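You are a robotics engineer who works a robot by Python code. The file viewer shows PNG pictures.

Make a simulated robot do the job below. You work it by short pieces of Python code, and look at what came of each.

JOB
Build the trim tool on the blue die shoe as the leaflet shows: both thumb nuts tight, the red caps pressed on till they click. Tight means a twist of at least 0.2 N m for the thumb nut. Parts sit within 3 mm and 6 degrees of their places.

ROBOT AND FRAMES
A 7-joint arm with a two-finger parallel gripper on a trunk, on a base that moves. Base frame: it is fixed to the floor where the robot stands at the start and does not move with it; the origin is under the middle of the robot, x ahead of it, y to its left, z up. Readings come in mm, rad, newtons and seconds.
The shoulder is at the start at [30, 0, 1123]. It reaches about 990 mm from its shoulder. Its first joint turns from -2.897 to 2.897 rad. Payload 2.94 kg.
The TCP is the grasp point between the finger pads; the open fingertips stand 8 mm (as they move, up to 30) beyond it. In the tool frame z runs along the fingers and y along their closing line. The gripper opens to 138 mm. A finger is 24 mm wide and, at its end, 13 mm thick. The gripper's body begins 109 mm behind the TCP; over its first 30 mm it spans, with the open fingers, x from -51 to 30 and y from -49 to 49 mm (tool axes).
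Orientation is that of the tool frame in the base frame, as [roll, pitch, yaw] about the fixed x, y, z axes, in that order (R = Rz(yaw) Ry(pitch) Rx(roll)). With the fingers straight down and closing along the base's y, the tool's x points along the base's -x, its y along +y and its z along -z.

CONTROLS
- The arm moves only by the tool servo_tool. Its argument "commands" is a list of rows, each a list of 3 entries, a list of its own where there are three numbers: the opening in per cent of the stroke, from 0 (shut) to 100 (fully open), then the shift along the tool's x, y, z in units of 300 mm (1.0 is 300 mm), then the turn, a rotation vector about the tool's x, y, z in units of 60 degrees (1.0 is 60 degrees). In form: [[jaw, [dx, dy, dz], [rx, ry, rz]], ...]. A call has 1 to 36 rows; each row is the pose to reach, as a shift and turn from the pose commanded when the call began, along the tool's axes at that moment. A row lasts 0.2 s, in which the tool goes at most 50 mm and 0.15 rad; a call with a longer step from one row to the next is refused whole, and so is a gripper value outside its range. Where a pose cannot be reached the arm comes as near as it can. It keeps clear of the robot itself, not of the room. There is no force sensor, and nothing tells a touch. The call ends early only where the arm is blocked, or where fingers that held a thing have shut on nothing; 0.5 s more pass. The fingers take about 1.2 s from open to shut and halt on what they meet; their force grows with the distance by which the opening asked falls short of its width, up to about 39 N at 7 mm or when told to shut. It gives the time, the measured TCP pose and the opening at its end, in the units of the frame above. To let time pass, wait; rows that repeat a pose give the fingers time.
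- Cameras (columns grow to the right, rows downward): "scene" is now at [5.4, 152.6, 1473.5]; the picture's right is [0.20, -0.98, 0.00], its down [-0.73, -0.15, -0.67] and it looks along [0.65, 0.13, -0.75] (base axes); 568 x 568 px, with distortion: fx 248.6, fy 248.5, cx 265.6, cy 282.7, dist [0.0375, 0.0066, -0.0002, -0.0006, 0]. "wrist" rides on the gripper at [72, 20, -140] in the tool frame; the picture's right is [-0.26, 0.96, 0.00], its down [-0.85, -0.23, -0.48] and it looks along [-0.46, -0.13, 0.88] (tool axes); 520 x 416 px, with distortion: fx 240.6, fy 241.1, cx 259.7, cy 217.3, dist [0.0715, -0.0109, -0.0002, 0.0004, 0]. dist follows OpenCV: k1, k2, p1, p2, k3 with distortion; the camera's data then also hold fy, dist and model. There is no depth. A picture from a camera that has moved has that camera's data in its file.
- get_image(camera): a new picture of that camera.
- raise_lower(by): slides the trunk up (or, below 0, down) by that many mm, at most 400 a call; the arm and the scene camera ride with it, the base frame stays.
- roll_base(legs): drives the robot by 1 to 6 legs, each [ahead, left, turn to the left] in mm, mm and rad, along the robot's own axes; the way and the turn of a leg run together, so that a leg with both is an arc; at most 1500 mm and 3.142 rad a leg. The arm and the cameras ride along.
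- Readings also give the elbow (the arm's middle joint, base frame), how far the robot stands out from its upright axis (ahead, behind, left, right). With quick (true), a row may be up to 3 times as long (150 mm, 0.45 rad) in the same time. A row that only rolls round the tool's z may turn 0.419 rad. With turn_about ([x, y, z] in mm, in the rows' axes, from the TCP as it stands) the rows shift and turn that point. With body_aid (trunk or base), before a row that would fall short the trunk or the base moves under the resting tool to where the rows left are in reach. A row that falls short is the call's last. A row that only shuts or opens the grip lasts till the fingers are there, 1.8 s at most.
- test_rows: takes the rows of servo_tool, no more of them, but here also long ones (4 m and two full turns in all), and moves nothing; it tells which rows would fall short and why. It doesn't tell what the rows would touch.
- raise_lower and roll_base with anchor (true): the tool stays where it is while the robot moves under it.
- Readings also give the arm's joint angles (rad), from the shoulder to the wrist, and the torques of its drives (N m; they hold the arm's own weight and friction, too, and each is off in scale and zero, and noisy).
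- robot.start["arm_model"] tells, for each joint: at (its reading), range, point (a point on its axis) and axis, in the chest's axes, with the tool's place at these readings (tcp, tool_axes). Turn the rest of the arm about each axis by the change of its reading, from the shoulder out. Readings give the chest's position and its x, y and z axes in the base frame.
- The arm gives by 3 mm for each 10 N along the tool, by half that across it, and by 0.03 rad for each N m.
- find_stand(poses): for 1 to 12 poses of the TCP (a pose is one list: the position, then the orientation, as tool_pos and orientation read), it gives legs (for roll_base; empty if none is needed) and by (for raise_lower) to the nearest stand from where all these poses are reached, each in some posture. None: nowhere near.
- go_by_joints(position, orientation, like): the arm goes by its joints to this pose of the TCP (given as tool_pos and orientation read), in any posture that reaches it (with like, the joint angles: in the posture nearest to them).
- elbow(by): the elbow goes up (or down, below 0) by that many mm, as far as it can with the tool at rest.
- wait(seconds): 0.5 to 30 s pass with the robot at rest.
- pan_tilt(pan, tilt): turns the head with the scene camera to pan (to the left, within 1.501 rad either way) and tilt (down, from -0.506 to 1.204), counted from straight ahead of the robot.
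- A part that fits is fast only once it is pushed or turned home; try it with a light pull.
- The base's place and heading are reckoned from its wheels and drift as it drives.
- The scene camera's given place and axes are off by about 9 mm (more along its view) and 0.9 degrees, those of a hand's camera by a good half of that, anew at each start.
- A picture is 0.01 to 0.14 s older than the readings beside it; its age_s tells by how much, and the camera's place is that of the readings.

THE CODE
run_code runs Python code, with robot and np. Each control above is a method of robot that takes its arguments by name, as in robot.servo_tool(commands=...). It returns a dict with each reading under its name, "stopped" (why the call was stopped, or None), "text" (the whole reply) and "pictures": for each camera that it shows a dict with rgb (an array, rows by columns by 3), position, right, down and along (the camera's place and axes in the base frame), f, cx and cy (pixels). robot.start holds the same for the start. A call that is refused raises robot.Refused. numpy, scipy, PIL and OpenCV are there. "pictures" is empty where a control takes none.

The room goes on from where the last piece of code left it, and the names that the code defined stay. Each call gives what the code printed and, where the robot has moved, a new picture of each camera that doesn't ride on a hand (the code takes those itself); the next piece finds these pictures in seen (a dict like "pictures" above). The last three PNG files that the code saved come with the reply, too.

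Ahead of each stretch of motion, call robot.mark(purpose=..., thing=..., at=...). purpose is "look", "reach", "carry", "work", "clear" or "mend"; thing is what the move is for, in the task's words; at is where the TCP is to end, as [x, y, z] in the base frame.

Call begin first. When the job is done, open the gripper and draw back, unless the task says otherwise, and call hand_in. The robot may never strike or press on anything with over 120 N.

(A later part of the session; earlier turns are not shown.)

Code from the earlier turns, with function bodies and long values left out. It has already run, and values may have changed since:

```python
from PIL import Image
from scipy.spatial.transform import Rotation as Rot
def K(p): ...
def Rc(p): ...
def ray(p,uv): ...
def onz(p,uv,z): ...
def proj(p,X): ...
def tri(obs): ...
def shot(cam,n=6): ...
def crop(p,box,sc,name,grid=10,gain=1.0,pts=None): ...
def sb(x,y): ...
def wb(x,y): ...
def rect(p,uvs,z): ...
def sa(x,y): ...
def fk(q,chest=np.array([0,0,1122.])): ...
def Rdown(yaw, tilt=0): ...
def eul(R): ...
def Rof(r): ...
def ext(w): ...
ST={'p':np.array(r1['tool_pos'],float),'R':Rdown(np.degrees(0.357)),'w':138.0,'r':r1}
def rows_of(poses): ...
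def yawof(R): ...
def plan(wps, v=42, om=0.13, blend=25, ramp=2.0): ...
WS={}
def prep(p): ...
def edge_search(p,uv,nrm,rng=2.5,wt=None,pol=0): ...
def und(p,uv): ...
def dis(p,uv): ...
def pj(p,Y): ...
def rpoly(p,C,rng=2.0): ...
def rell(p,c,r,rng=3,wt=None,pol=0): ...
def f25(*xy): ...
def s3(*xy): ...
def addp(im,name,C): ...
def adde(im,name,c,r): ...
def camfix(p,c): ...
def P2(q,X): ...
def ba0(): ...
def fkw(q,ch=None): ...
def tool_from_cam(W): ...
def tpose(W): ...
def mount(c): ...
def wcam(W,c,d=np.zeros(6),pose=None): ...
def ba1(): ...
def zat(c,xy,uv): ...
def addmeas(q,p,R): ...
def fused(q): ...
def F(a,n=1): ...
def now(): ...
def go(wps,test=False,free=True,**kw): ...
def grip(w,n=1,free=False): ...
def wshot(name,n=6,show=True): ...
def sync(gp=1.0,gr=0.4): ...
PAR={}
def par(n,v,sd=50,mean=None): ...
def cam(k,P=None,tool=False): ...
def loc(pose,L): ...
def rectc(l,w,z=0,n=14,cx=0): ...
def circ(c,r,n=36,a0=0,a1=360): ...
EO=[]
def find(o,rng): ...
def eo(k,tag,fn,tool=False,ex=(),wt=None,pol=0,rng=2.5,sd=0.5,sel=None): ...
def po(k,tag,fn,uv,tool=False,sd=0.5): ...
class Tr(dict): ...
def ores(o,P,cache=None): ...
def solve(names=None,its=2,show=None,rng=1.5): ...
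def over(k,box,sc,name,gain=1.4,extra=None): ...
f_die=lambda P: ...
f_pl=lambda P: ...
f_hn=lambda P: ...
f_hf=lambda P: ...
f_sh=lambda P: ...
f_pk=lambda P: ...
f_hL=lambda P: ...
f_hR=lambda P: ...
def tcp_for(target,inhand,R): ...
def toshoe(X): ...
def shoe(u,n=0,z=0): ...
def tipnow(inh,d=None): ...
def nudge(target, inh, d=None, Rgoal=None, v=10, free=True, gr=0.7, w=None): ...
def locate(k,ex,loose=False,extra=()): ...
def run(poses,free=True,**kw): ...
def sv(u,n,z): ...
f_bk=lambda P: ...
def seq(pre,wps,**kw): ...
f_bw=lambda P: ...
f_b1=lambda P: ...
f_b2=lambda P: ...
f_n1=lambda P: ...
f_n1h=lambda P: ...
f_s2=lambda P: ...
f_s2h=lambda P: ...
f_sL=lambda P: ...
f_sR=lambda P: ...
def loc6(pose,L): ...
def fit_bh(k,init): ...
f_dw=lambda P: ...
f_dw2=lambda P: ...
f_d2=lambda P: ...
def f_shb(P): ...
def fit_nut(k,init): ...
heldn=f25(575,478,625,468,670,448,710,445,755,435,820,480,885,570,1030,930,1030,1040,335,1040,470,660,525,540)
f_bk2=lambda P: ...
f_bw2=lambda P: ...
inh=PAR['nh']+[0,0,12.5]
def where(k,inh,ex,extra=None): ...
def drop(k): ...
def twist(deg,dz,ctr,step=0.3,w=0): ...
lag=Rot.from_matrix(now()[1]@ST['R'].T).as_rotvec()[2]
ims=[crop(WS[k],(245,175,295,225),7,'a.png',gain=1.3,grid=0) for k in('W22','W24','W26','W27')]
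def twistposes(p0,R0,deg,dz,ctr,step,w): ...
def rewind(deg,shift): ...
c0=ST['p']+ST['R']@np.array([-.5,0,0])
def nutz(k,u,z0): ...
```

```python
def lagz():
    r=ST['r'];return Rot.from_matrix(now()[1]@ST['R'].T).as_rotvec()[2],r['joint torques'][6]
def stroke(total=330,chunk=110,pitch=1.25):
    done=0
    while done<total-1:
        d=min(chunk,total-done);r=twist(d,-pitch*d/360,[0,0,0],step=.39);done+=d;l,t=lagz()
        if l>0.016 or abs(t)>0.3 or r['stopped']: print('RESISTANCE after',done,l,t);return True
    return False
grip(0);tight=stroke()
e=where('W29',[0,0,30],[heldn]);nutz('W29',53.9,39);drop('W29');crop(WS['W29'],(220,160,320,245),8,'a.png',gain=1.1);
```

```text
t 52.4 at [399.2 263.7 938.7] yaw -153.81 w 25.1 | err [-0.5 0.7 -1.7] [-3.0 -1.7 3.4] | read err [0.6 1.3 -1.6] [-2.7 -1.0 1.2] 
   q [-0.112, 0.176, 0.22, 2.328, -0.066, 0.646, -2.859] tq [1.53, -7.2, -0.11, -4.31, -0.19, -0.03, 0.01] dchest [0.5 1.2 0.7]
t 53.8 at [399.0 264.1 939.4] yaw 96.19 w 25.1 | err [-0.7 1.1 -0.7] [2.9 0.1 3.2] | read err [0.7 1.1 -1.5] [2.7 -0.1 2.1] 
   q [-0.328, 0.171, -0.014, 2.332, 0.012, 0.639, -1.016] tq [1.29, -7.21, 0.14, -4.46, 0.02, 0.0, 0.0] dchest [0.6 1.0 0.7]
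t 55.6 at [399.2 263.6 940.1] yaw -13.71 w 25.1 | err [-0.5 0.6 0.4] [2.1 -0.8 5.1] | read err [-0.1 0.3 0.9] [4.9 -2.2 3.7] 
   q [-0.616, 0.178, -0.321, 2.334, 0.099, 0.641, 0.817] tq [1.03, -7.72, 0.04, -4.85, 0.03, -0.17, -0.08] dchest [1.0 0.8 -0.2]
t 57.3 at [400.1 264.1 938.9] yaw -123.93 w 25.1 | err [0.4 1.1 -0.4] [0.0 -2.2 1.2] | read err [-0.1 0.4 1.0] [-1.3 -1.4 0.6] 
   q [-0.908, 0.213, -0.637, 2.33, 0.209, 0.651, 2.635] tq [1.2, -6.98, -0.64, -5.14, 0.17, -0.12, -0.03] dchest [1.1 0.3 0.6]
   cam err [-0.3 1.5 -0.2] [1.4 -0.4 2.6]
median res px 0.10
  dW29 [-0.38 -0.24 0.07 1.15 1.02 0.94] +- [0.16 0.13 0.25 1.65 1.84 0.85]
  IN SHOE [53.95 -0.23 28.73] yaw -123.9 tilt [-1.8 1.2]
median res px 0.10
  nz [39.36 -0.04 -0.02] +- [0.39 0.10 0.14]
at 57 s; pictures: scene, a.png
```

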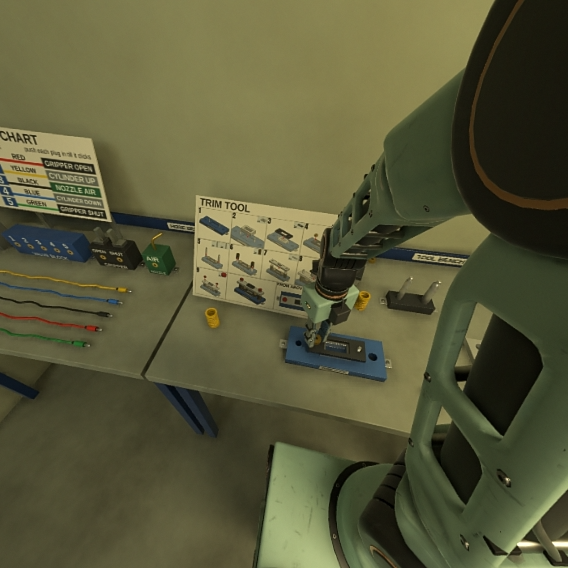

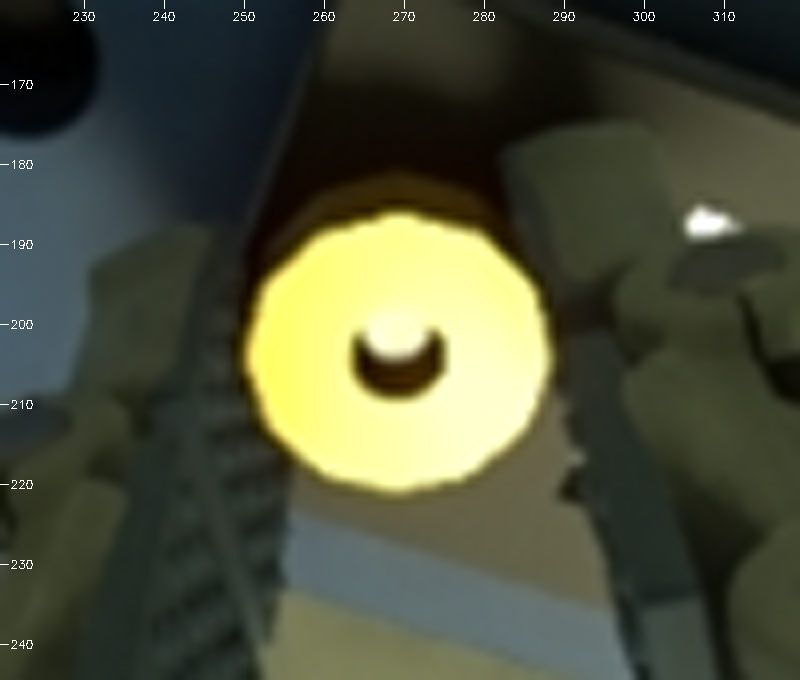

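```python
for i in range(2):
    rewind(330,np.array([0,0,0.]));grip(0);tight=stroke(chunk=330)
    k='W3%d'%i;e=where(k,[0,0,30],[heldn]);nutz(k,53.9,e[2]+10.6);drop(k)
    if tight: break
crop(WS[k],(220,160,320,245),8,'a.png',gain=1.1)
S2=shot('scene');crop(S2,(280,310,400,390),10,'c.png',gain=1.8);
```

```text
t 61.9 at [398.5 262.4 936.3] yaw -153.96 w 38.2 | err [-1.2 -0.6 -3.0] [-2.8 -1.3 0.7] | read err [0.2 1.0 -0.4] [-1.4 -1.5 0.2] 
   q [-0.138, 0.178, 0.19, 2.334, -0.058, 0.637, -2.866] tq [0.27, -7.04, 0.11, -4.38, -0.08, -0.17, 0.09] dchest [1.1 0.4 0.9]
t 62.7 at [399.5 263.7 936.8] yaw -154.06 w 25.4 | err [-0.2 0.7 -2.5] [0.7 -3.5 -1.0] | read err [-0.1 1.5 -0.5] [-1.4 -1.5 0.2] 
   q [-0.138, 0.178, 0.19, 2.332, -0.056, 0.635, -2.866] tq [1.76, -7.54, -0.08, -4.13, -0.24, -0.01, -0.03] dchest [0.9 0.5 0.9]
t 66.2 at [399.2 263.6 937.3] yaw -124.01 w 25.4 | err [-0.5 0.6 -0.9] [1.4 -0.6 -0.1] | read err [-0.3 1.0 -0.5] [1.4 -0.9 -1.4] 
   q [-0.904, 0.215, -0.634, 2.334, 0.215, 0.646, 2.63] tq [2.41, -6.27, -1.18, -3.87, -0.57, 0.05, 0.03] dchest [0.9 0.6 0.5]
   cam err [0.2 1.5 -1.1] [3.2 -3.2 0.1]
median res px 0.08
  dW30 [0.62 0.14 0.24 0.80 0.56 0.45] +- [0.16 0.13 0.24 1.64 1.83 0.84]
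  IN SHOE [53.86 -0.30 27.31] yaw -124.0 tilt [-2.9 2.2]
median res px 0.13
  nz [37.87 -0.10 -0.06] +- [0.39 0.10 0.14]
t 70.2 at [399.7 262.2 936.9] yaw -153.74 w 37.5 | err [-0.0 -0.8 -1.3] [1.2 3.3 4.5] | read err [1.0 -1.5 0.0] [3.3 5.3 6.2] 
   q [-0.106, 0.18, 0.216, 2.33, -0.056, 0.641, -2.878] tq [0.74, -7.51, 0.17, -4.16, 0.12, -0.21, -0.04] dchest [1.1 0.2 0.5]
t 71.0 at [398.9 263.2 936.9] yaw -153.70 w 24.9 | err [-0.8 0.2 -1.3] [3.0 4.9 5.3] | read err [-0.7 1.0 -0.4] [3.3 5.3 6.2] 
   q [-0.108, 0.18, 0.216, 2.33, -0.052, 0.641, -2.88] tq [1.41, -7.52, -0.4, -4.39, -0.63, 0.04, 0.1] dchest [0.9 0.5 0.5]
t 74.4 at [398.8 263.7 937.2] yaw -124.05 w 24.9 | err [-0.9 0.7 0.1] [2.3 -2.9 -0.9] | read err [-0.5 0.5 0.3] [2.0 -3.6 -1.4] 
   q [-0.906, 0.213, -0.634, 2.337, 0.213, 0.642, 2.634] tq [1.15, -5.53, -0.88, -4.17, -0.31, 0.06, 0.05] dchest [1.0 0.4 0.3]
   cam err [-1.6 1.4 -1.3] [3.5 -4.0 1.3]
median res px 0.10
  dW31 [0.85 -0.07 -0.02 0.90 0.35 1.08] +- [0.16 0.13 0.24 1.64 1.83 0.84]
  IN SHOE [53.77 -0.16 26.89] yaw -124.0 tilt [-0.4 3.2]
median res px 0.19
  nz [37.02 -0.09 -0.05] +- [0.40 0.10 0.14]
at 74 s; pictures: scene, a.png, c.png
```

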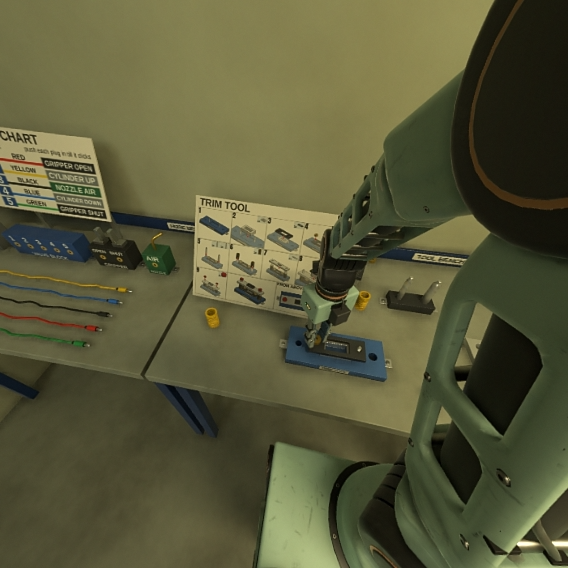

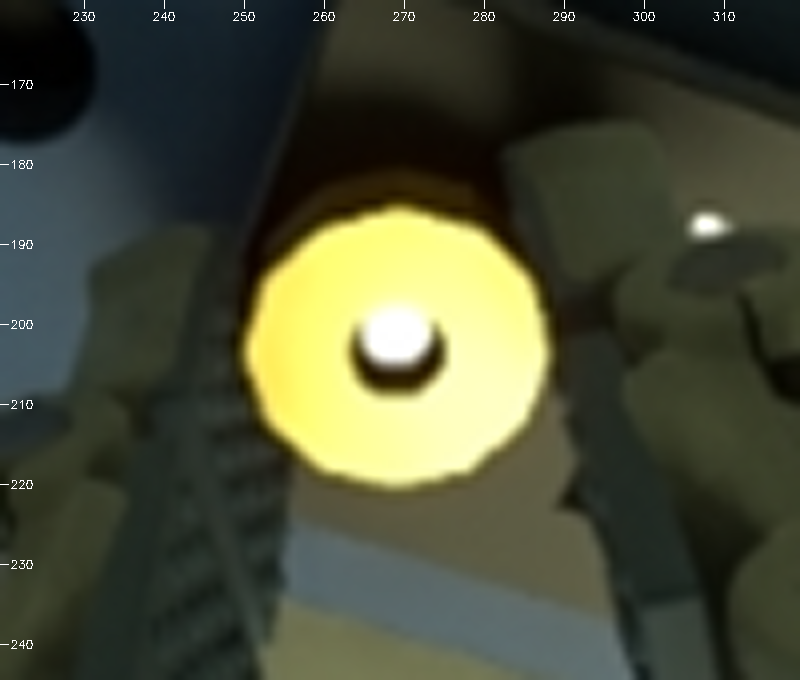

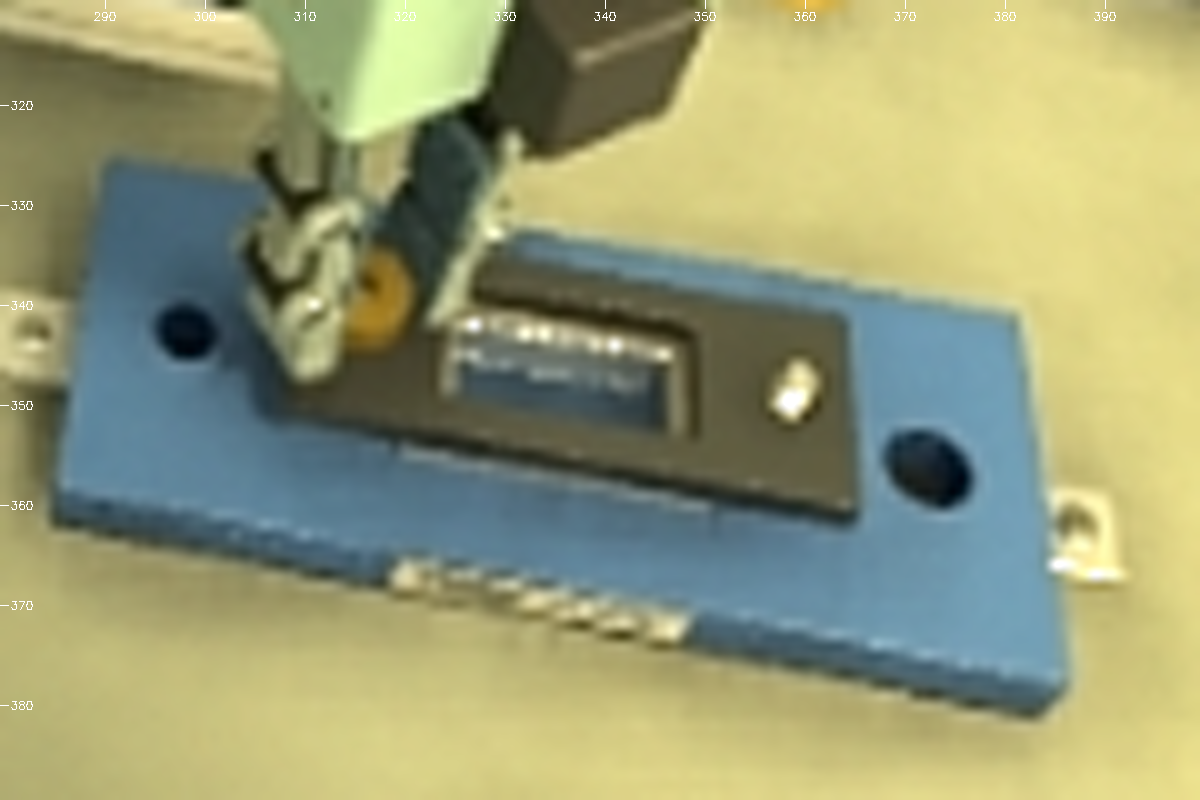

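```python
def platez(k):
    par('bk3',np.r_[PAR['bk2'][:3],0,0,0],[2,2,3,1,3,2]);EO[:]=[o for o in EO if not o['tag'].startswith('bk3')]
    T=lambda P,L:P['bk3'][:3]+loc([0,0,0,PAR['bk2'][3]],loc6(np.r_[0,0,0,P['bk3'][3:]],L))
    eo(k,'bk3',lambda P:T(P,rectc(138,54,n=20)),ex=[heldn]);eo(k,'bk3w',lambda P:T(P,rectc(62.2,32.3)),ex=[heldn]);solve(['bk3']);print('  plate',F(toshoe(PAR['bk3'][:3]),2))
rewind(330,np.array([0,0,0.]));grip(0);tight=stroke(chunk=82.5)
k='W32';e=where(k,[0,0,30],[heldn]);nutz(k,53.9,e[2]+10.3);platez(k);drop(k)
crop(WS[k],(220,160,320,245),8,'a.png',gain=1.1);
```

```text
t 78.5 at [399.7 262.0 936.1] yaw -153.74 w 38.1 | err [-0.0 -1.0 -1.0] [1.1 1.8 4.5] | read err [1.2 -0.5 -0.8] [1.0 5.3 6.2] 
   q [-0.087, 0.182, 0.237, 2.332, -0.065, 0.637, -2.869] tq [1.14, -7.11, 0.49, -4.51, 0.16, -0.15, 0.04] dchest [0.1 0.4 0.0]
t 79.2 at [398.0 262.4 935.6] yaw -154.10 w 25.2 | err [-1.7 -0.6 -1.5] [1.6 4.9 -1.7] | read err [0.1 0.4 0.5] [1.9 3.5 -1.8] 
   q [-0.089, 0.182, 0.237, 2.334, -0.061, 0.637, -2.864] tq [2.27, -7.08, -0.19, -4.4, -0.46, 0.05, -0.05] dchest [0.0 0.6 0.0]
t 80.7 at [398.8 264.0 936.7] yaw 123.21 w 25.2 | err [-0.9 1.0 -0.1] [2.9 -1.6 -5.0] | read err [-0.2 2.0 -0.3] [4.5 -0.7 -3.9] 
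   q [-0.265, 0.176, 0.054, 2.335, -0.01, 0.63, -1.466] tq [1.4, -7.87, -0.78, -4.62, -0.66, 0.12, 0.15] dchest [0.1 0.7 0.0]
t 82.1 at [399.9 263.4 936.6] yaw 41.16 w 25.2 | err [0.2 0.4 0.1] [-1.9 -2.4 2.8] | read err [0.1 2.3 -0.8] [-0.2 -1.9 2.0] 
   q [-0.499, 0.183, -0.195, 2.334, 0.059, 0.63, -0.101] tq [0.85, -6.82, -0.31, -3.43, -0.05, 0.73, 0.16] dchest [0.5 0.6 0.5]
t 83.2 at [400.7 263.5 936.8] yaw -41.47 w 25.2 | err [1.0 0.6 0.6] [0.5 -5.4 0.6] | read err [1.0 1.5 -0.5] [-1.8 -4.1 1.7] 
   q [-0.681, 0.192, -0.391, 2.335, 0.122, 0.63, 1.279] tq [1.05, -7.09, -0.06, -3.39, 0.08, 0.47, 0.12] dchest [0.5 0.6 0.5]
t 84.5 at [399.4 264.3 935.4] yaw -124.01 w 25.2 | err [-0.3 1.4 -0.5] [0.5 -3.3 -0.1] | read err [-1.0 1.4 -0.3] [-0.8 -0.6 -0.4] 
   q [-0.941, 0.227, -0.672, 2.335, 0.236, 0.641, 2.613] tq [0.46, -6.28, -0.97, -5.19, -0.11, -0.75, 0.17] dchest [0.1 0.3 1.0]
   cam err [-0.6 0.5 -0.5] [0.9 -3.9 1.2]
median res px 0.09
  dW32 [0.04 -0.95 0.27 0.48 0.62 0.45] +- [0.16 0.13 0.24 1.64 1.83 0.95]
  IN SHOE [53.60 0.17 25.42] yaw -124.0 tilt [-0.3 0.9]
median res px 0.10
  nz [36.16 -0.04 -0.01] +- [0.40 0.11 0.14]
median res px 0.16
  bk3 [417.47 212.49 902.57 0.03 1.77 -0.54] +- [0.47 0.51 2.23 0.99 2.55 0.61]
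  plate [-0.42 1.56 22.31]
at 84 s; pictures: scene, a.png
```

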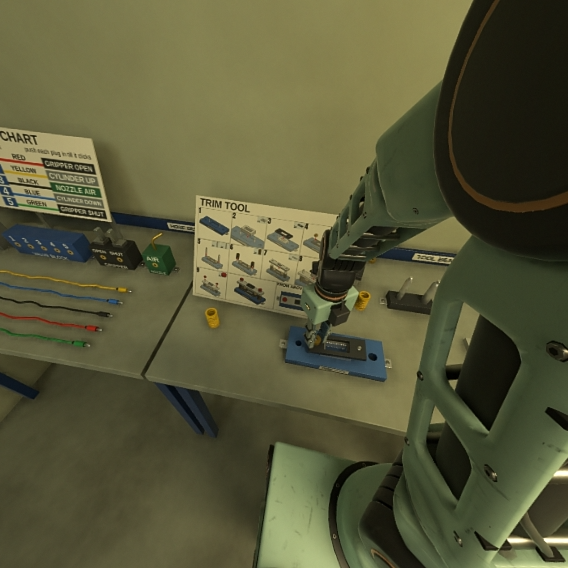

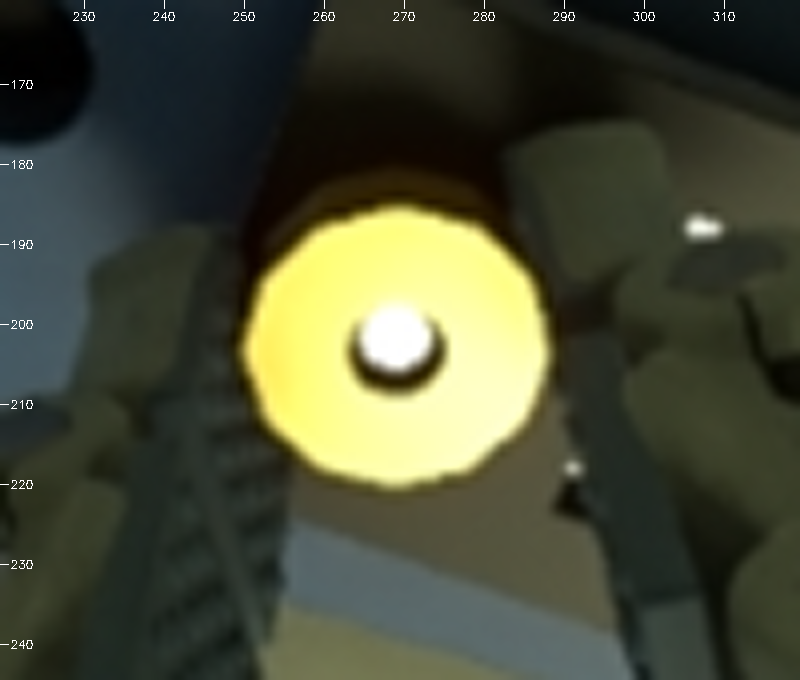

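```python
rewind(330,np.array([0,0,0.]));grip(0);tight=stroke(chunk=82.5)
k='W33';e=where(k,[0,0,30],[heldn]);nutz(k,53.9,e[2]+10.3);platez(k);drop(k)
crop(WS[k],(220,160,320,245),8,'a.png',gain=1.1);crop(WS[k],(0,0,520,416),2.5,'w.png',grid=20,gain=1.3);
```

```text
t 88.6 at [399.3 261.9 934.0] yaw -153.49 w 37.9 | err [-0.4 -1.1 -1.9] [0.3 5.2 9.0] | read err [0.9 -0.2 0.8] [1.0 5.3 9.2] 
   q [-0.093, 0.188, 0.23, 2.332, -0.063, 0.634, -2.876] tq [1.28, -6.87, 0.41, -4.21, 0.13, -0.22, 0.01] dchest [0.3 0.3 1.0]
t 89.3 at [399.0 263.1 934.0] yaw -153.95 w 24.6 | err [-0.7 0.1 -1.9] [3.8 5.7 0.9] | read err [-0.2 0.5 -0.3] [2.9 8.4 0.2] 
   q [-0.094, 0.188, 0.23, 2.332, -0.058, 0.632, -2.871] tq [2.09, -7.27, -0.44, -4.42, -0.5, 0.12, -0.02] dchest [0.2 0.7 0.9]
t 90.6 at [399.3 263.7 934.2] yaw 123.64 w 24.6 | err [-0.4 0.7 -1.4] [2.2 -3.3 2.4] | read err [-0.3 0.9 -0.3] [2.3 -4.6 0.1] 
   q [-0.278, 0.182, 0.04, 2.337, -0.009, 0.621, -1.475] tq [1.94, -6.96, -1.11, -4.22, -0.78, 0.14, 0.09] dchest [0.1 0.7 0.9]
t 91.9 at [399.4 263.6 934.6] yaw 41.20 w 25.1 | err [-0.3 0.6 -0.7] [-0.8 0.4 3.5] | read err [0.4 0.1 -0.4] [2.5 -3.5 1.0] 
   q [-0.456, 0.187, -0.15, 2.335, 0.051, 0.625, -0.094] tq [2.29, -7.25, -0.94, -4.48, -0.16, -0.07, 0.54] dchest [0.2 0.7 1.0]
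RESISTANCE after 165.0 0.0034965306542624956 0.54
   cam err [0.2 1.0 -0.1] [-0.3 -2.5 3.1]
median res px 0.09
  dW33 [0.29 0.47 0.17 -1.18 -0.37 1.65] +- [0.14 0.22 0.21 1.77 1.80 0.94]
  IN SHOE [54.09 -0.24 24.51] yaw 41.3 tilt [-3.0 -2.0]
median res px 0.10
  nz [36.48 0.07 0.01] +- [0.40 0.09 0.15]
median res px 0.22
  bk3 [417.82 213.11 900.24 1.66 4.18 1.10] +- [0.22 0.12 0.57 0.59 1.03 0.29]
  plate [0.02 1.01 19.97]
at 92 s; pictures: scene, a.png, w.png
```

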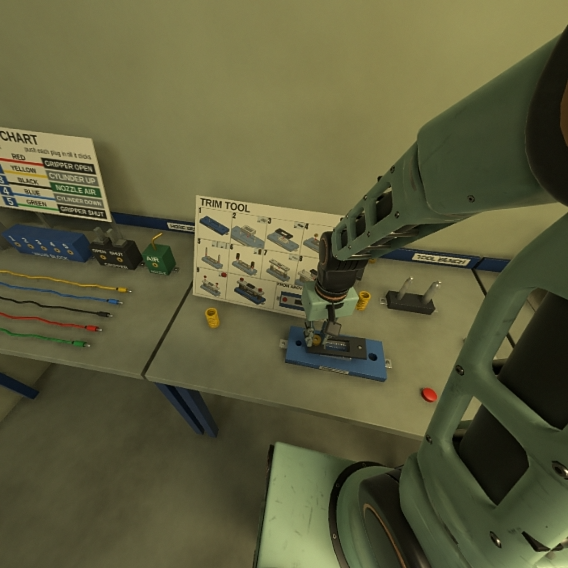

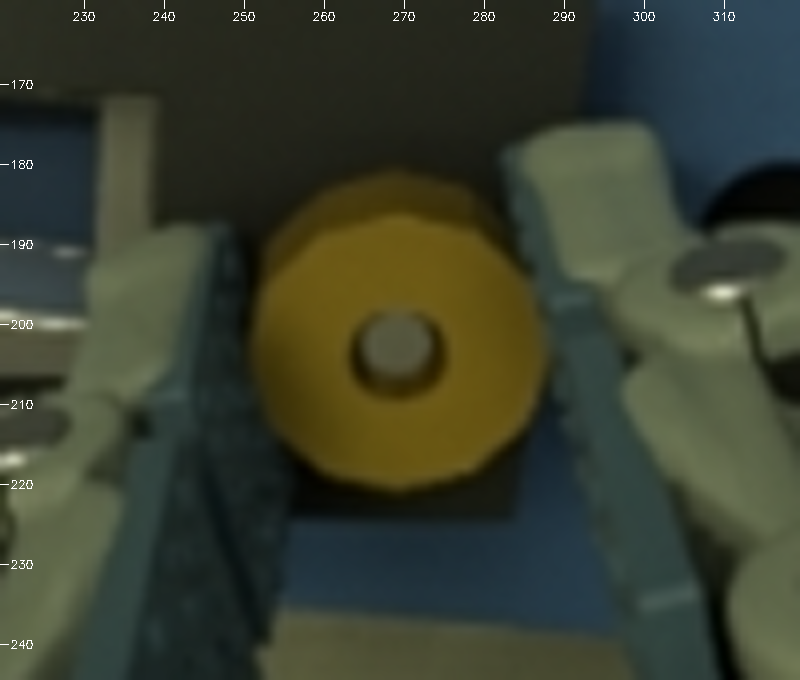

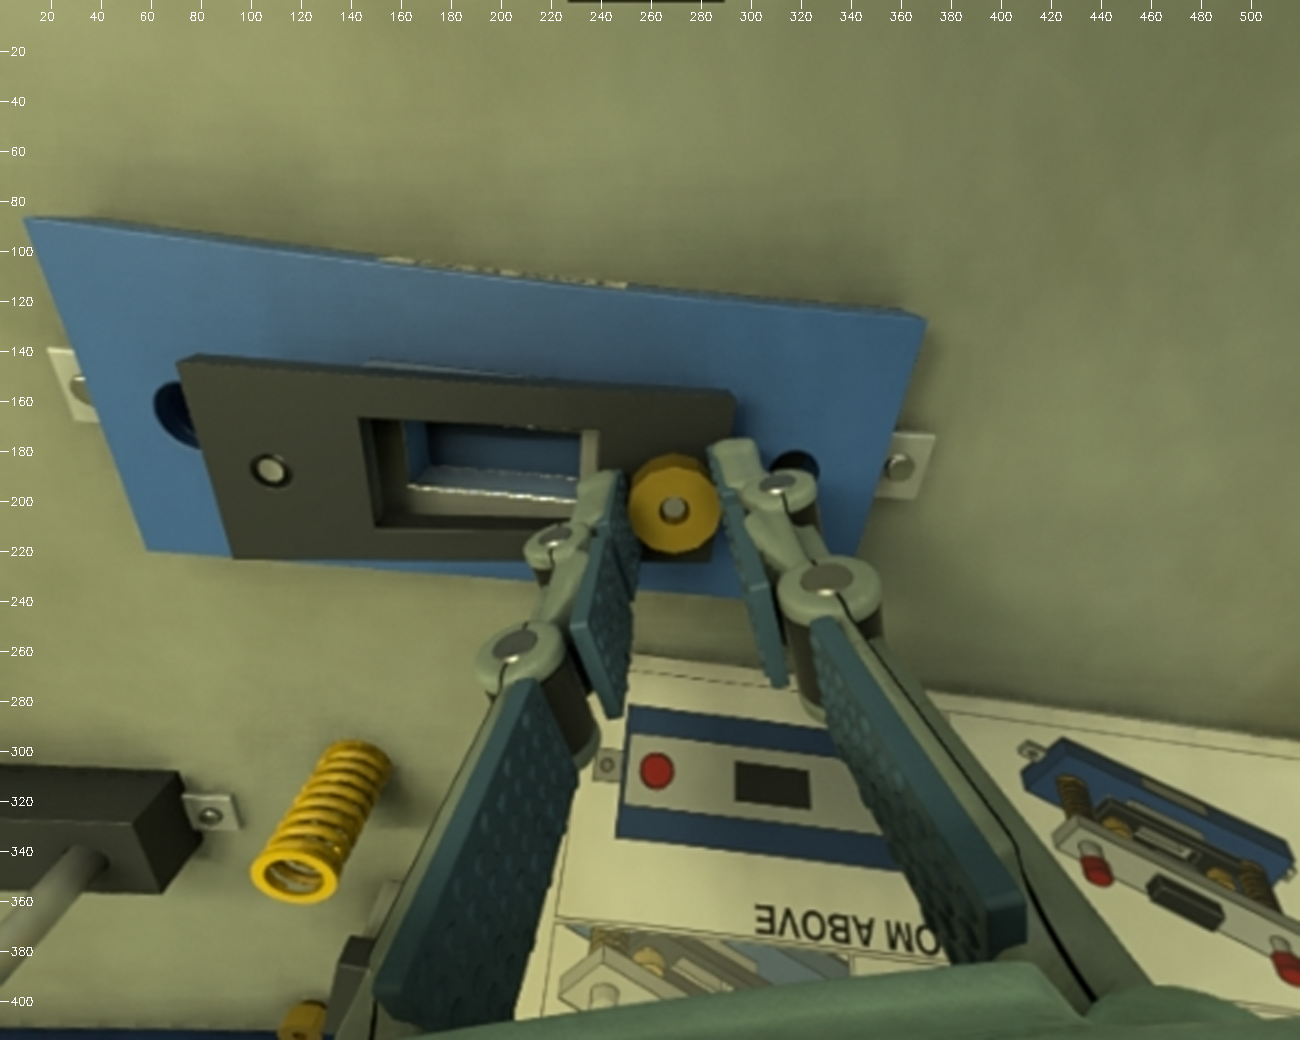

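```python
ims=[crop(WS[k],(340,185,450,290),5,'a.png',gain=1.3,grid=0) for k in('W29','W31','W32')]
Image.fromarray(np.hstack(ims)).save('a.png')
def platez(k,tilt0):
    z0=21.5+38*np.tan(np.radians(tilt0))
    par('bk3',np.r_[shoe(-.5,.6,z0),0,tilt0,0],[2,2,5,2,5,2]);EO[:]=[o for o in EO if not o['tag'].startswith('bk3')]
    T=lambda P,L:P['bk3'][:3]+loc([0,0,0,PAR['bk2'][3]],loc6(np.r_[0,0,0,P['bk3'][3:]],L))
    eo(k,'bk3',lambda P:T(P,rectc(138,54,n=20)),ex=[heldn],rng=3);eo(k,'bk3w',lambda P:T(P,rectc(62.2,32.3)),ex=[heldn]);solve(['bk3'],its=3);print('  plate',F(toshoe(PAR['bk3'][:3]),2))
def relocate(k,ex):
    par('d'+k,np.zeros(6),[1.5,1.5,1.5,2,2,2]);eo(k,'sh',f_sh,ex=ex,sd=.8);eo(k,'hL',f_hL,ex=ex);eo(k,'hR',f_hR,ex=ex);solve(['d'+k])
for k,t in(('W31',0),('W32',3),('W33',6)):
    relocate(k,[heldn]);platez(k,t)
    if k=='W33': over(k,(40,120,320,240),5,'b.png',gain=2)
    drop(k)
S2=shot('scene');crop(S2,(280,310,400,390),10,'c.png',gain=1.8);
```

```text
median res px 0.10
median res px 0.11
  bk3 [418.55 211.75 901.51 -0.36 0.12 -0.06] +- [0.11 0.23 0.56 0.42 0.37 0.16]
  plate [-1.50 0.82 21.24]
median res px 0.09
median res px 0.09
  bk3 [418.02 212.56 904.80 -0.20 4.48 0.15] +- [0.10 0.21 0.47 0.44 0.35 0.16]
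  plate [-0.56 1.02 24.54]
median res px 0.09
median res px 0.11
  bk3 [418.50 213.84 906.97 0.18 7.80 0.28] +- [0.15 0.09 0.28 0.30 0.27 0.18]
  plate [0.47 0.11 26.70]
at 92 s; pictures: a.png, b.png, c.png
```

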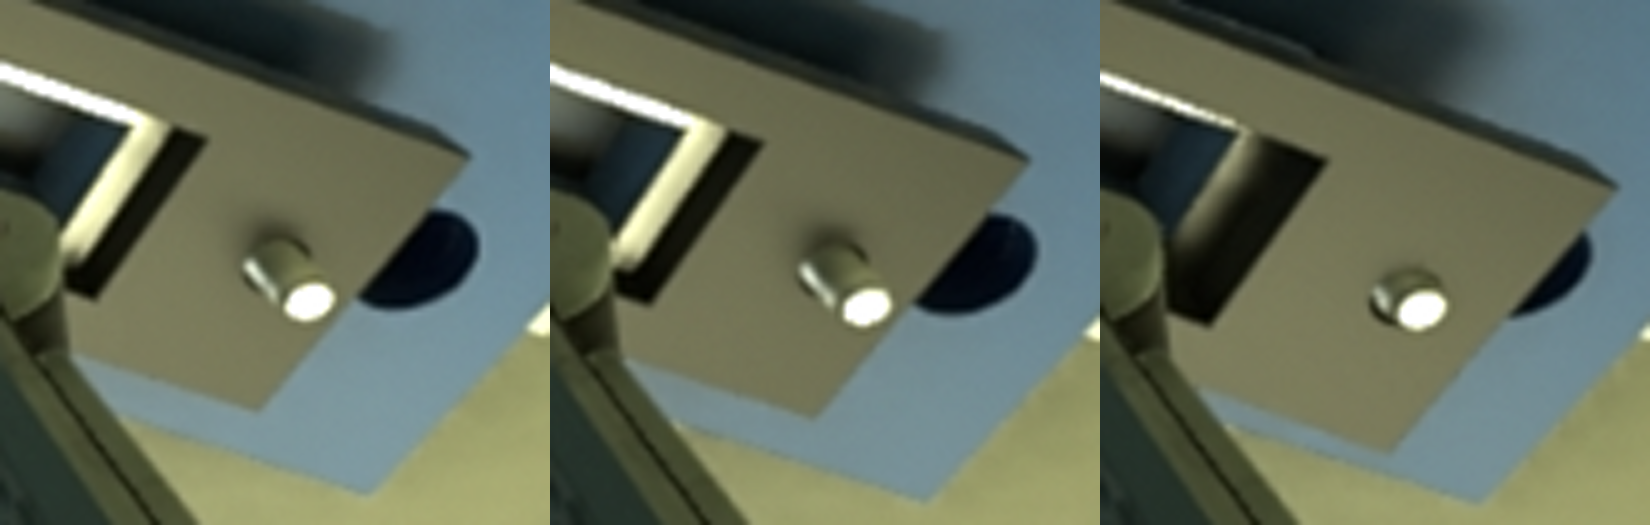

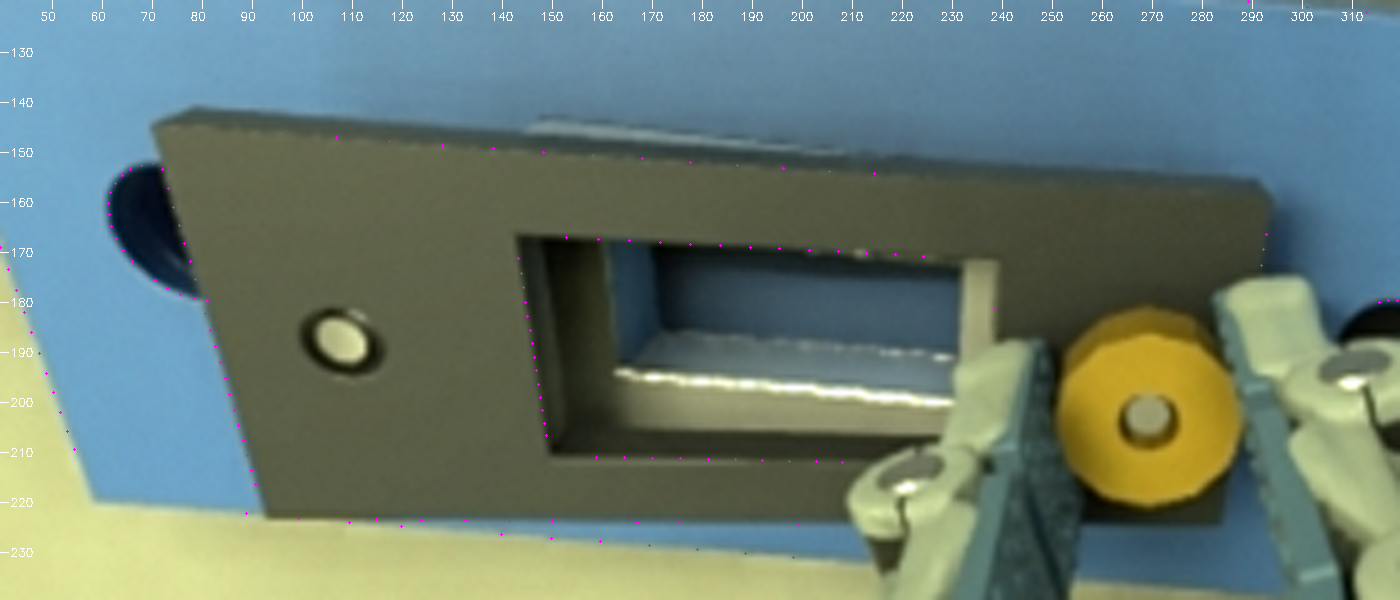

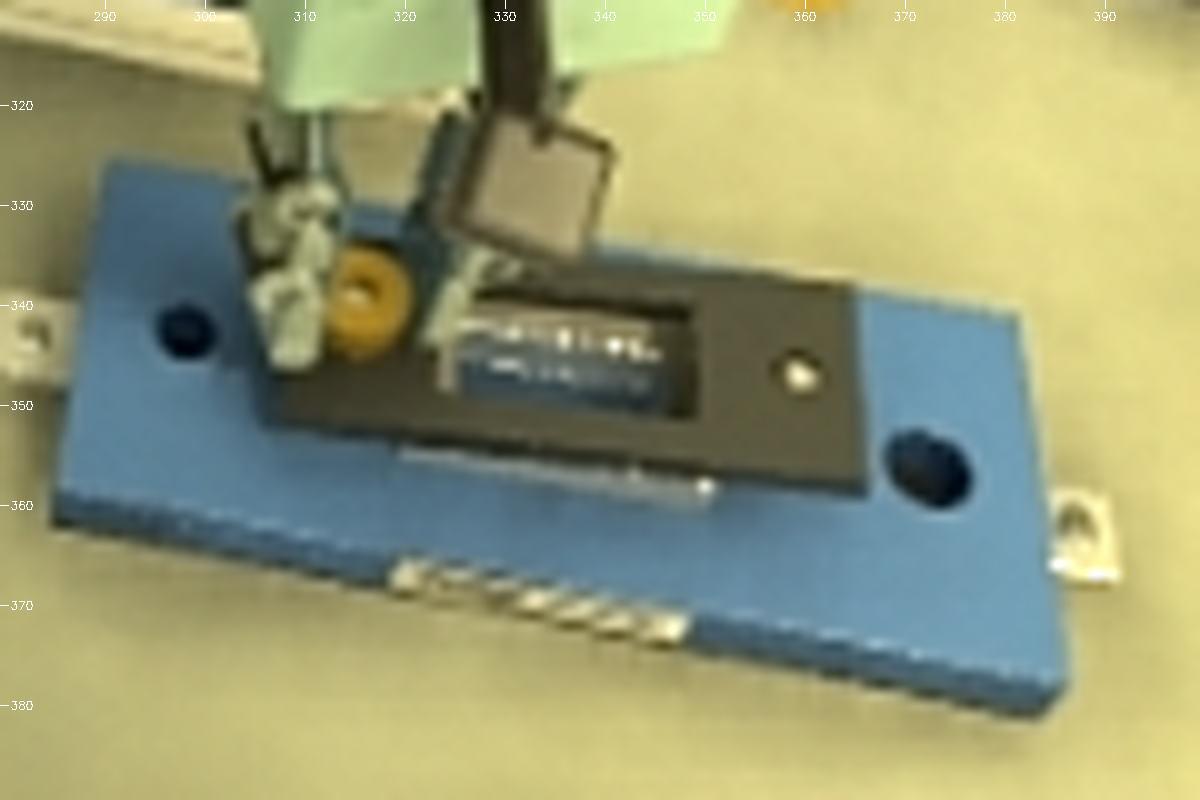

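```python
robot.mark(purpose='mend',thing='first thumb nut: back off until the clamp plate lies flat',at=[float(v) for v in ST['p']+[0,0,1.4]])
twist(-165,0.57,[0,0,0],step=.39)
rewind(-240,np.array([0,0,0.]));grip(0);twist(-225,0.78,[0,0,0],step=.39)
k='W34';e=where(k,[0,0,30],[heldn]);nutz(k,53.9,e[2]+10.8);platez(k,0.2);drop(k)
crop(WS[k],(0,0,520,416),2.5,'w.png',grid=20,gain=1.3);
```

```text
t 93.9 at [399.0 263.8 934.5] yaw -153.88 w 25.1 | err [-0.7 0.8 -1.4] [-2.3 -1.9 2.1] | read err [-0.4 1.7 -1.0] [-2.3 -1.9 1.2] 
   q [-0.093, 0.187, 0.241, 2.332, -0.077, 0.632, -2.847] tq [3.12, -7.43, -0.31, -3.9, -0.73, 0.06, -0.04] dchest [0.1 0.7 0.3]
t 97.2 at [399.6 262.4 936.0] yaw -34.03 w 38.1 | err [-0.1 -0.6 0.1] [2.1 4.2 -0.5] | read err [-1.1 -1.0 -0.3] [2.6 3.7 -0.2] 
   q [-0.677, 0.195, -0.394, 2.335, 0.136, 0.635, 1.131] tq [1.46, -6.63, -0.25, -4.81, 0.1, -0.01, -0.02] dchest [0.2 0.3 0.7]
t 97.9 at [400.3 263.7 936.0] yaw -34.05 w 25.3 | err [0.6 0.7 0.1] [3.3 3.6 -0.9] | read err [0.8 0.1 -0.1] [3.4 3.1 -0.2] 
   q [-0.677, 0.197, -0.393, 2.332, 0.138, 0.635, 1.131] tq [1.1, -7.16, -0.43, -3.59, -0.08, 0.53, -0.05] dchest [0.5 0.6 0.7]
t 100.6 at [399.0 263.2 935.1] yaw -168.74 w 25.3 | err [-0.7 0.2 -1.6] [1.0 -2.2 4.5] | read err [-1.4 0.2 -0.4] [0.0 0.1 4.0] 
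   q [-0.094, 0.183, 0.236, 2.335, -0.07, 0.63, -2.597] tq [2.58, -7.78, -0.61, -4.43, -0.72, 0.27, -0.04] dchest [0.3 0.8 0.7]
   cam err [-0.4 1.3 0.2] [1.1 -2.4 5.8]
median res px 0.12
  dW34 [0.19 0.64 0.93 -0.32 0.51 -0.52] +- [0.17 0.21 0.21 1.82 1.93 0.93]
  IN SHOE [54.10 0.29 25.77] yaw -168.8 tilt [-1.3 0.7]
median res px 0.20
  nz [37.00 0.09 -0.03] +- [0.40 0.10 0.14]
median res px 0.19
  bk3 [417.23 212.14 900.04 -0.77 0.29 0.51] +- [0.17 0.20 0.45 1.38 1.11 0.35]
  plate [-0.66 1.91 19.78]
at 101 s; pictures: scene, w.png
```

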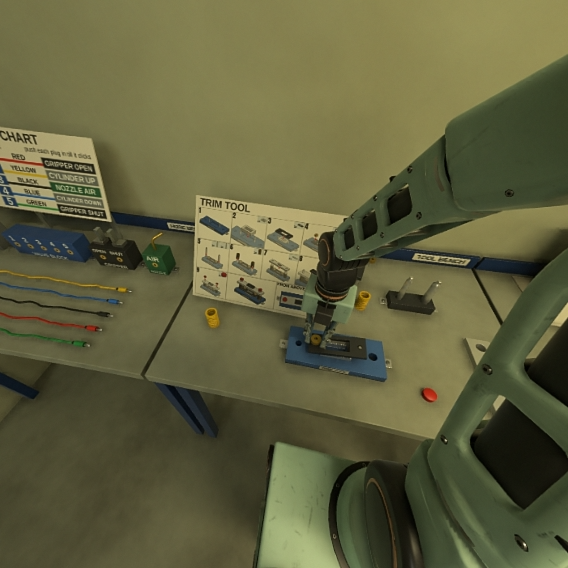

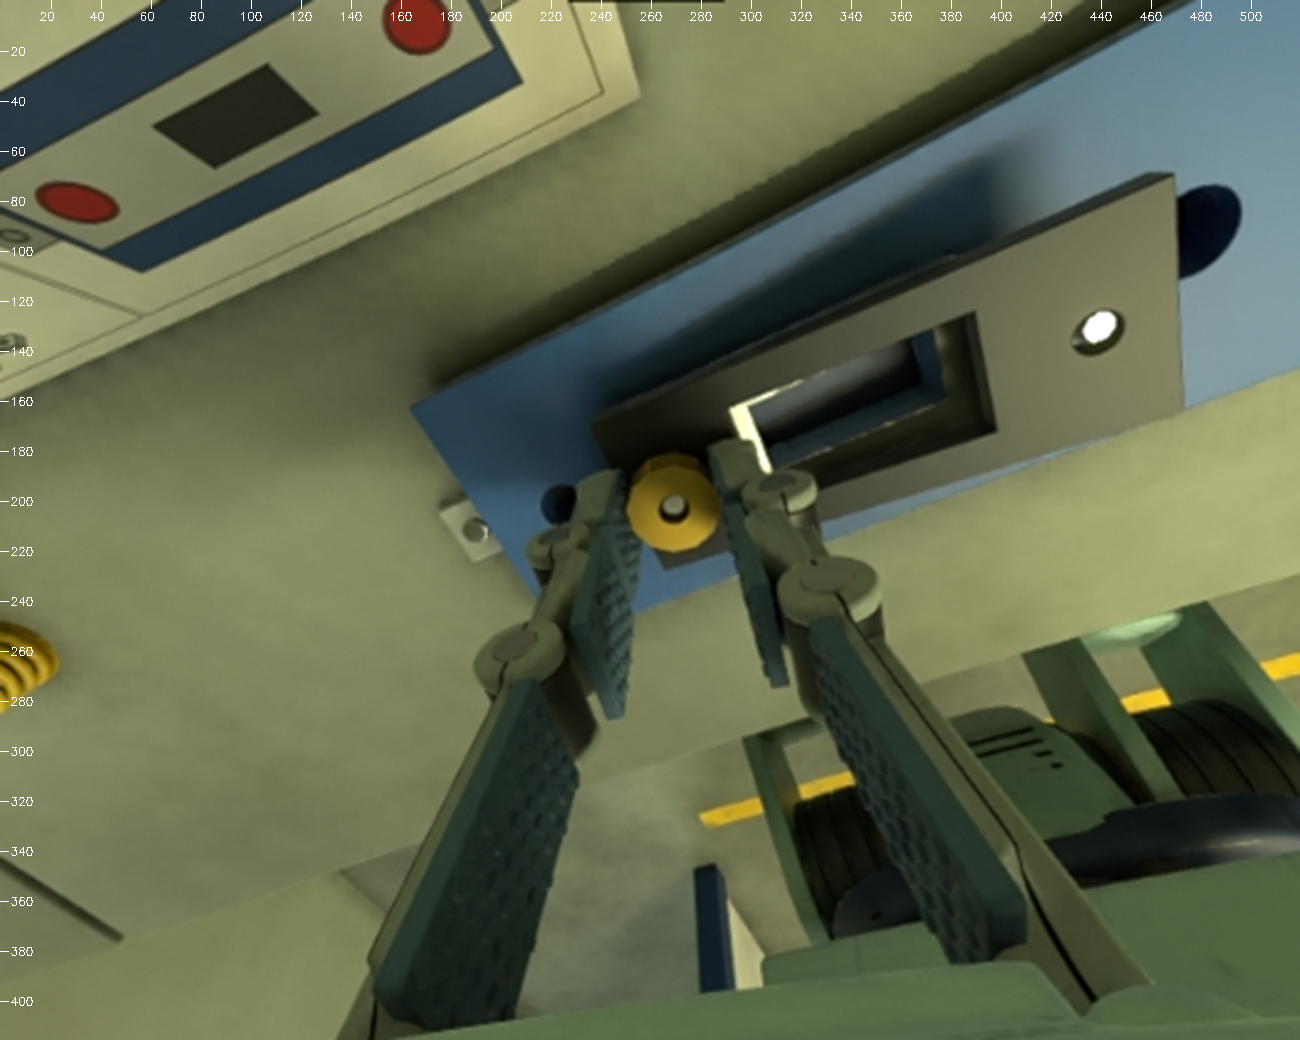

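```python
robot.mark(purpose='mend',thing='black clamp plate: press its raised end down',at=[float(v) for v in shoe(-54,0,57)])
p0=ST['p'].copy();R0=ST['R']
ps=seq([(p0,R0,38),(p0,R0,38)],[(p0+[0,0,30],R0,38),(shoe(-54,0,86),Rdown(170),18),(shoe(-54,0,70),Rdown(170),18)],v=28,blend=8)
ps=seq(ps,[(shoe(-54,0,57),Rdown(170),18)],v=5,ramp=1)
run(ps,free=False)
k='W35';e=where(k,[0,0,30],[heldn]);platez(k,0.2);drop(k)
crop(WS[k],(0,0,520,416),2.5,'w.png',grid=20,gain=1.3);
```

```text
t 103.9 at [437.2 162.7 934.6] yaw 170.00 w 18.2 | err [-0.9 -0.3 -2.6] [-1.6 -1.1 -0.0] | read err [-1.1 -0.3 -0.9] [-2.7 -0.5 -0.5] 
   q [0.091, 0.145, 0.082, 2.384, -0.024, 0.613, -2.599] tq [0.82, -7.08, 0.25, -4.41, 0.01, -0.14, 0.05] dchest [0.4 0.5 0.7]
   cam err [2.0 0.1 -1.1] [-1.2 -1.2 0.5]
median res px 0.19
  dW35 [0.67 0.30 0.98 1.39 0.28 0.68] +- [0.13 0.13 0.27 1.58 1.93 0.92]
  IN SHOE [-53.92 0.21 25.35] yaw 170.0 tilt [0.8 -0.2]
median res px 0.07
  bk3 [419.44 213.42 900.35 0.71 -0.94 -0.09] +- [0.46 0.57 1.60 1.14 0.90 0.20]
  plate [-0.26 -0.61 20.08]
at 104 s; pictures: scene, w.png
```

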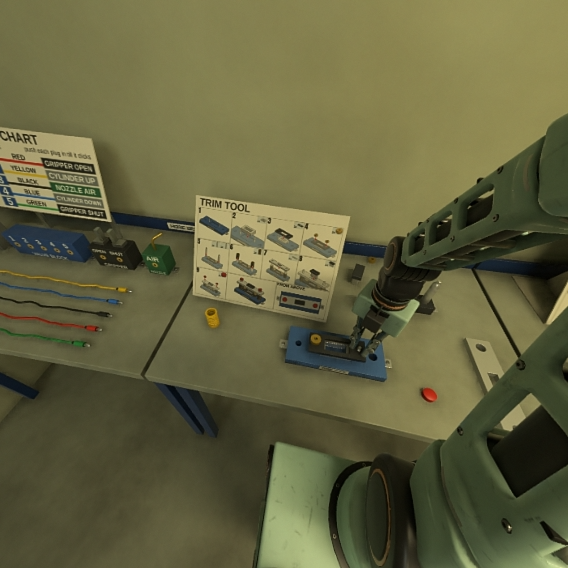

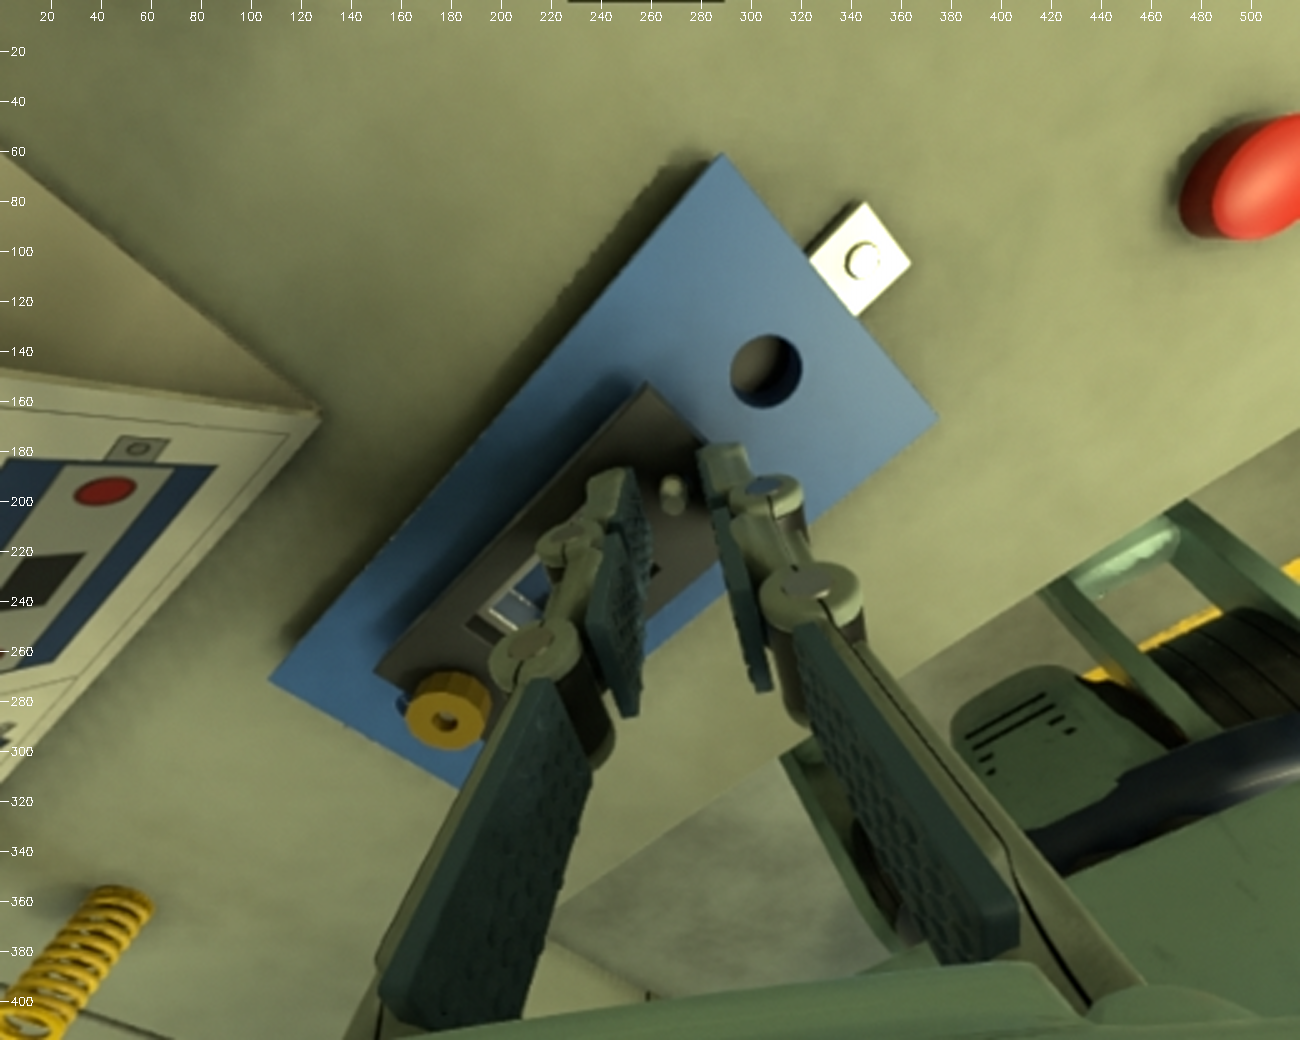

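```python
robot.mark(purpose='reach',thing='second thumb nut',at=[820,230,894])
ST['p']=ST['p']+[-.3,0,-.8]
ps=plan([(ST['p']+[0,0,55],Rdown(167),40),([560,178,1040],Rdown(135,3),44),([725,192,1050],Rdown(95,8),44)],blend=20,om=.14)
t=robot.test_rows(commands=rows_of(ps+[([805,224,950],Rdown(21,18),44),([820,230,894],Rdown(21,18),44)]));print(len(ps),t['text'])
if 'every row is in reach' in t['text']: run(ps);W36=wshot('W36')
S2=shot('scene');crop(S2,(280,310,400,390),10,'c.png',gain=1.8);
```

```text
13 every row is in reach
t 107.0 at [725.1 192.9 1050.7] yaw 94.76 w 43.6 | err [0.1 0.9 0.7] [1.2 1.4 -4.2] | read err [0.2 0.9 0.8] [1.3 0.7 -5.4] 
   q [0.112, 0.672, -0.14, 1.185, 0.237, 1.292, -1.585] tq [1.14, -15.37, -0.49, -5.76, 0.37, -0.15, -0.01] dchest [0.2 0.4 0.6]
   cam err [0.6 0.5 0.1] [0.8 -1.4 -2.9]
at 107 s; pictures: scene, w.png, c.png
```

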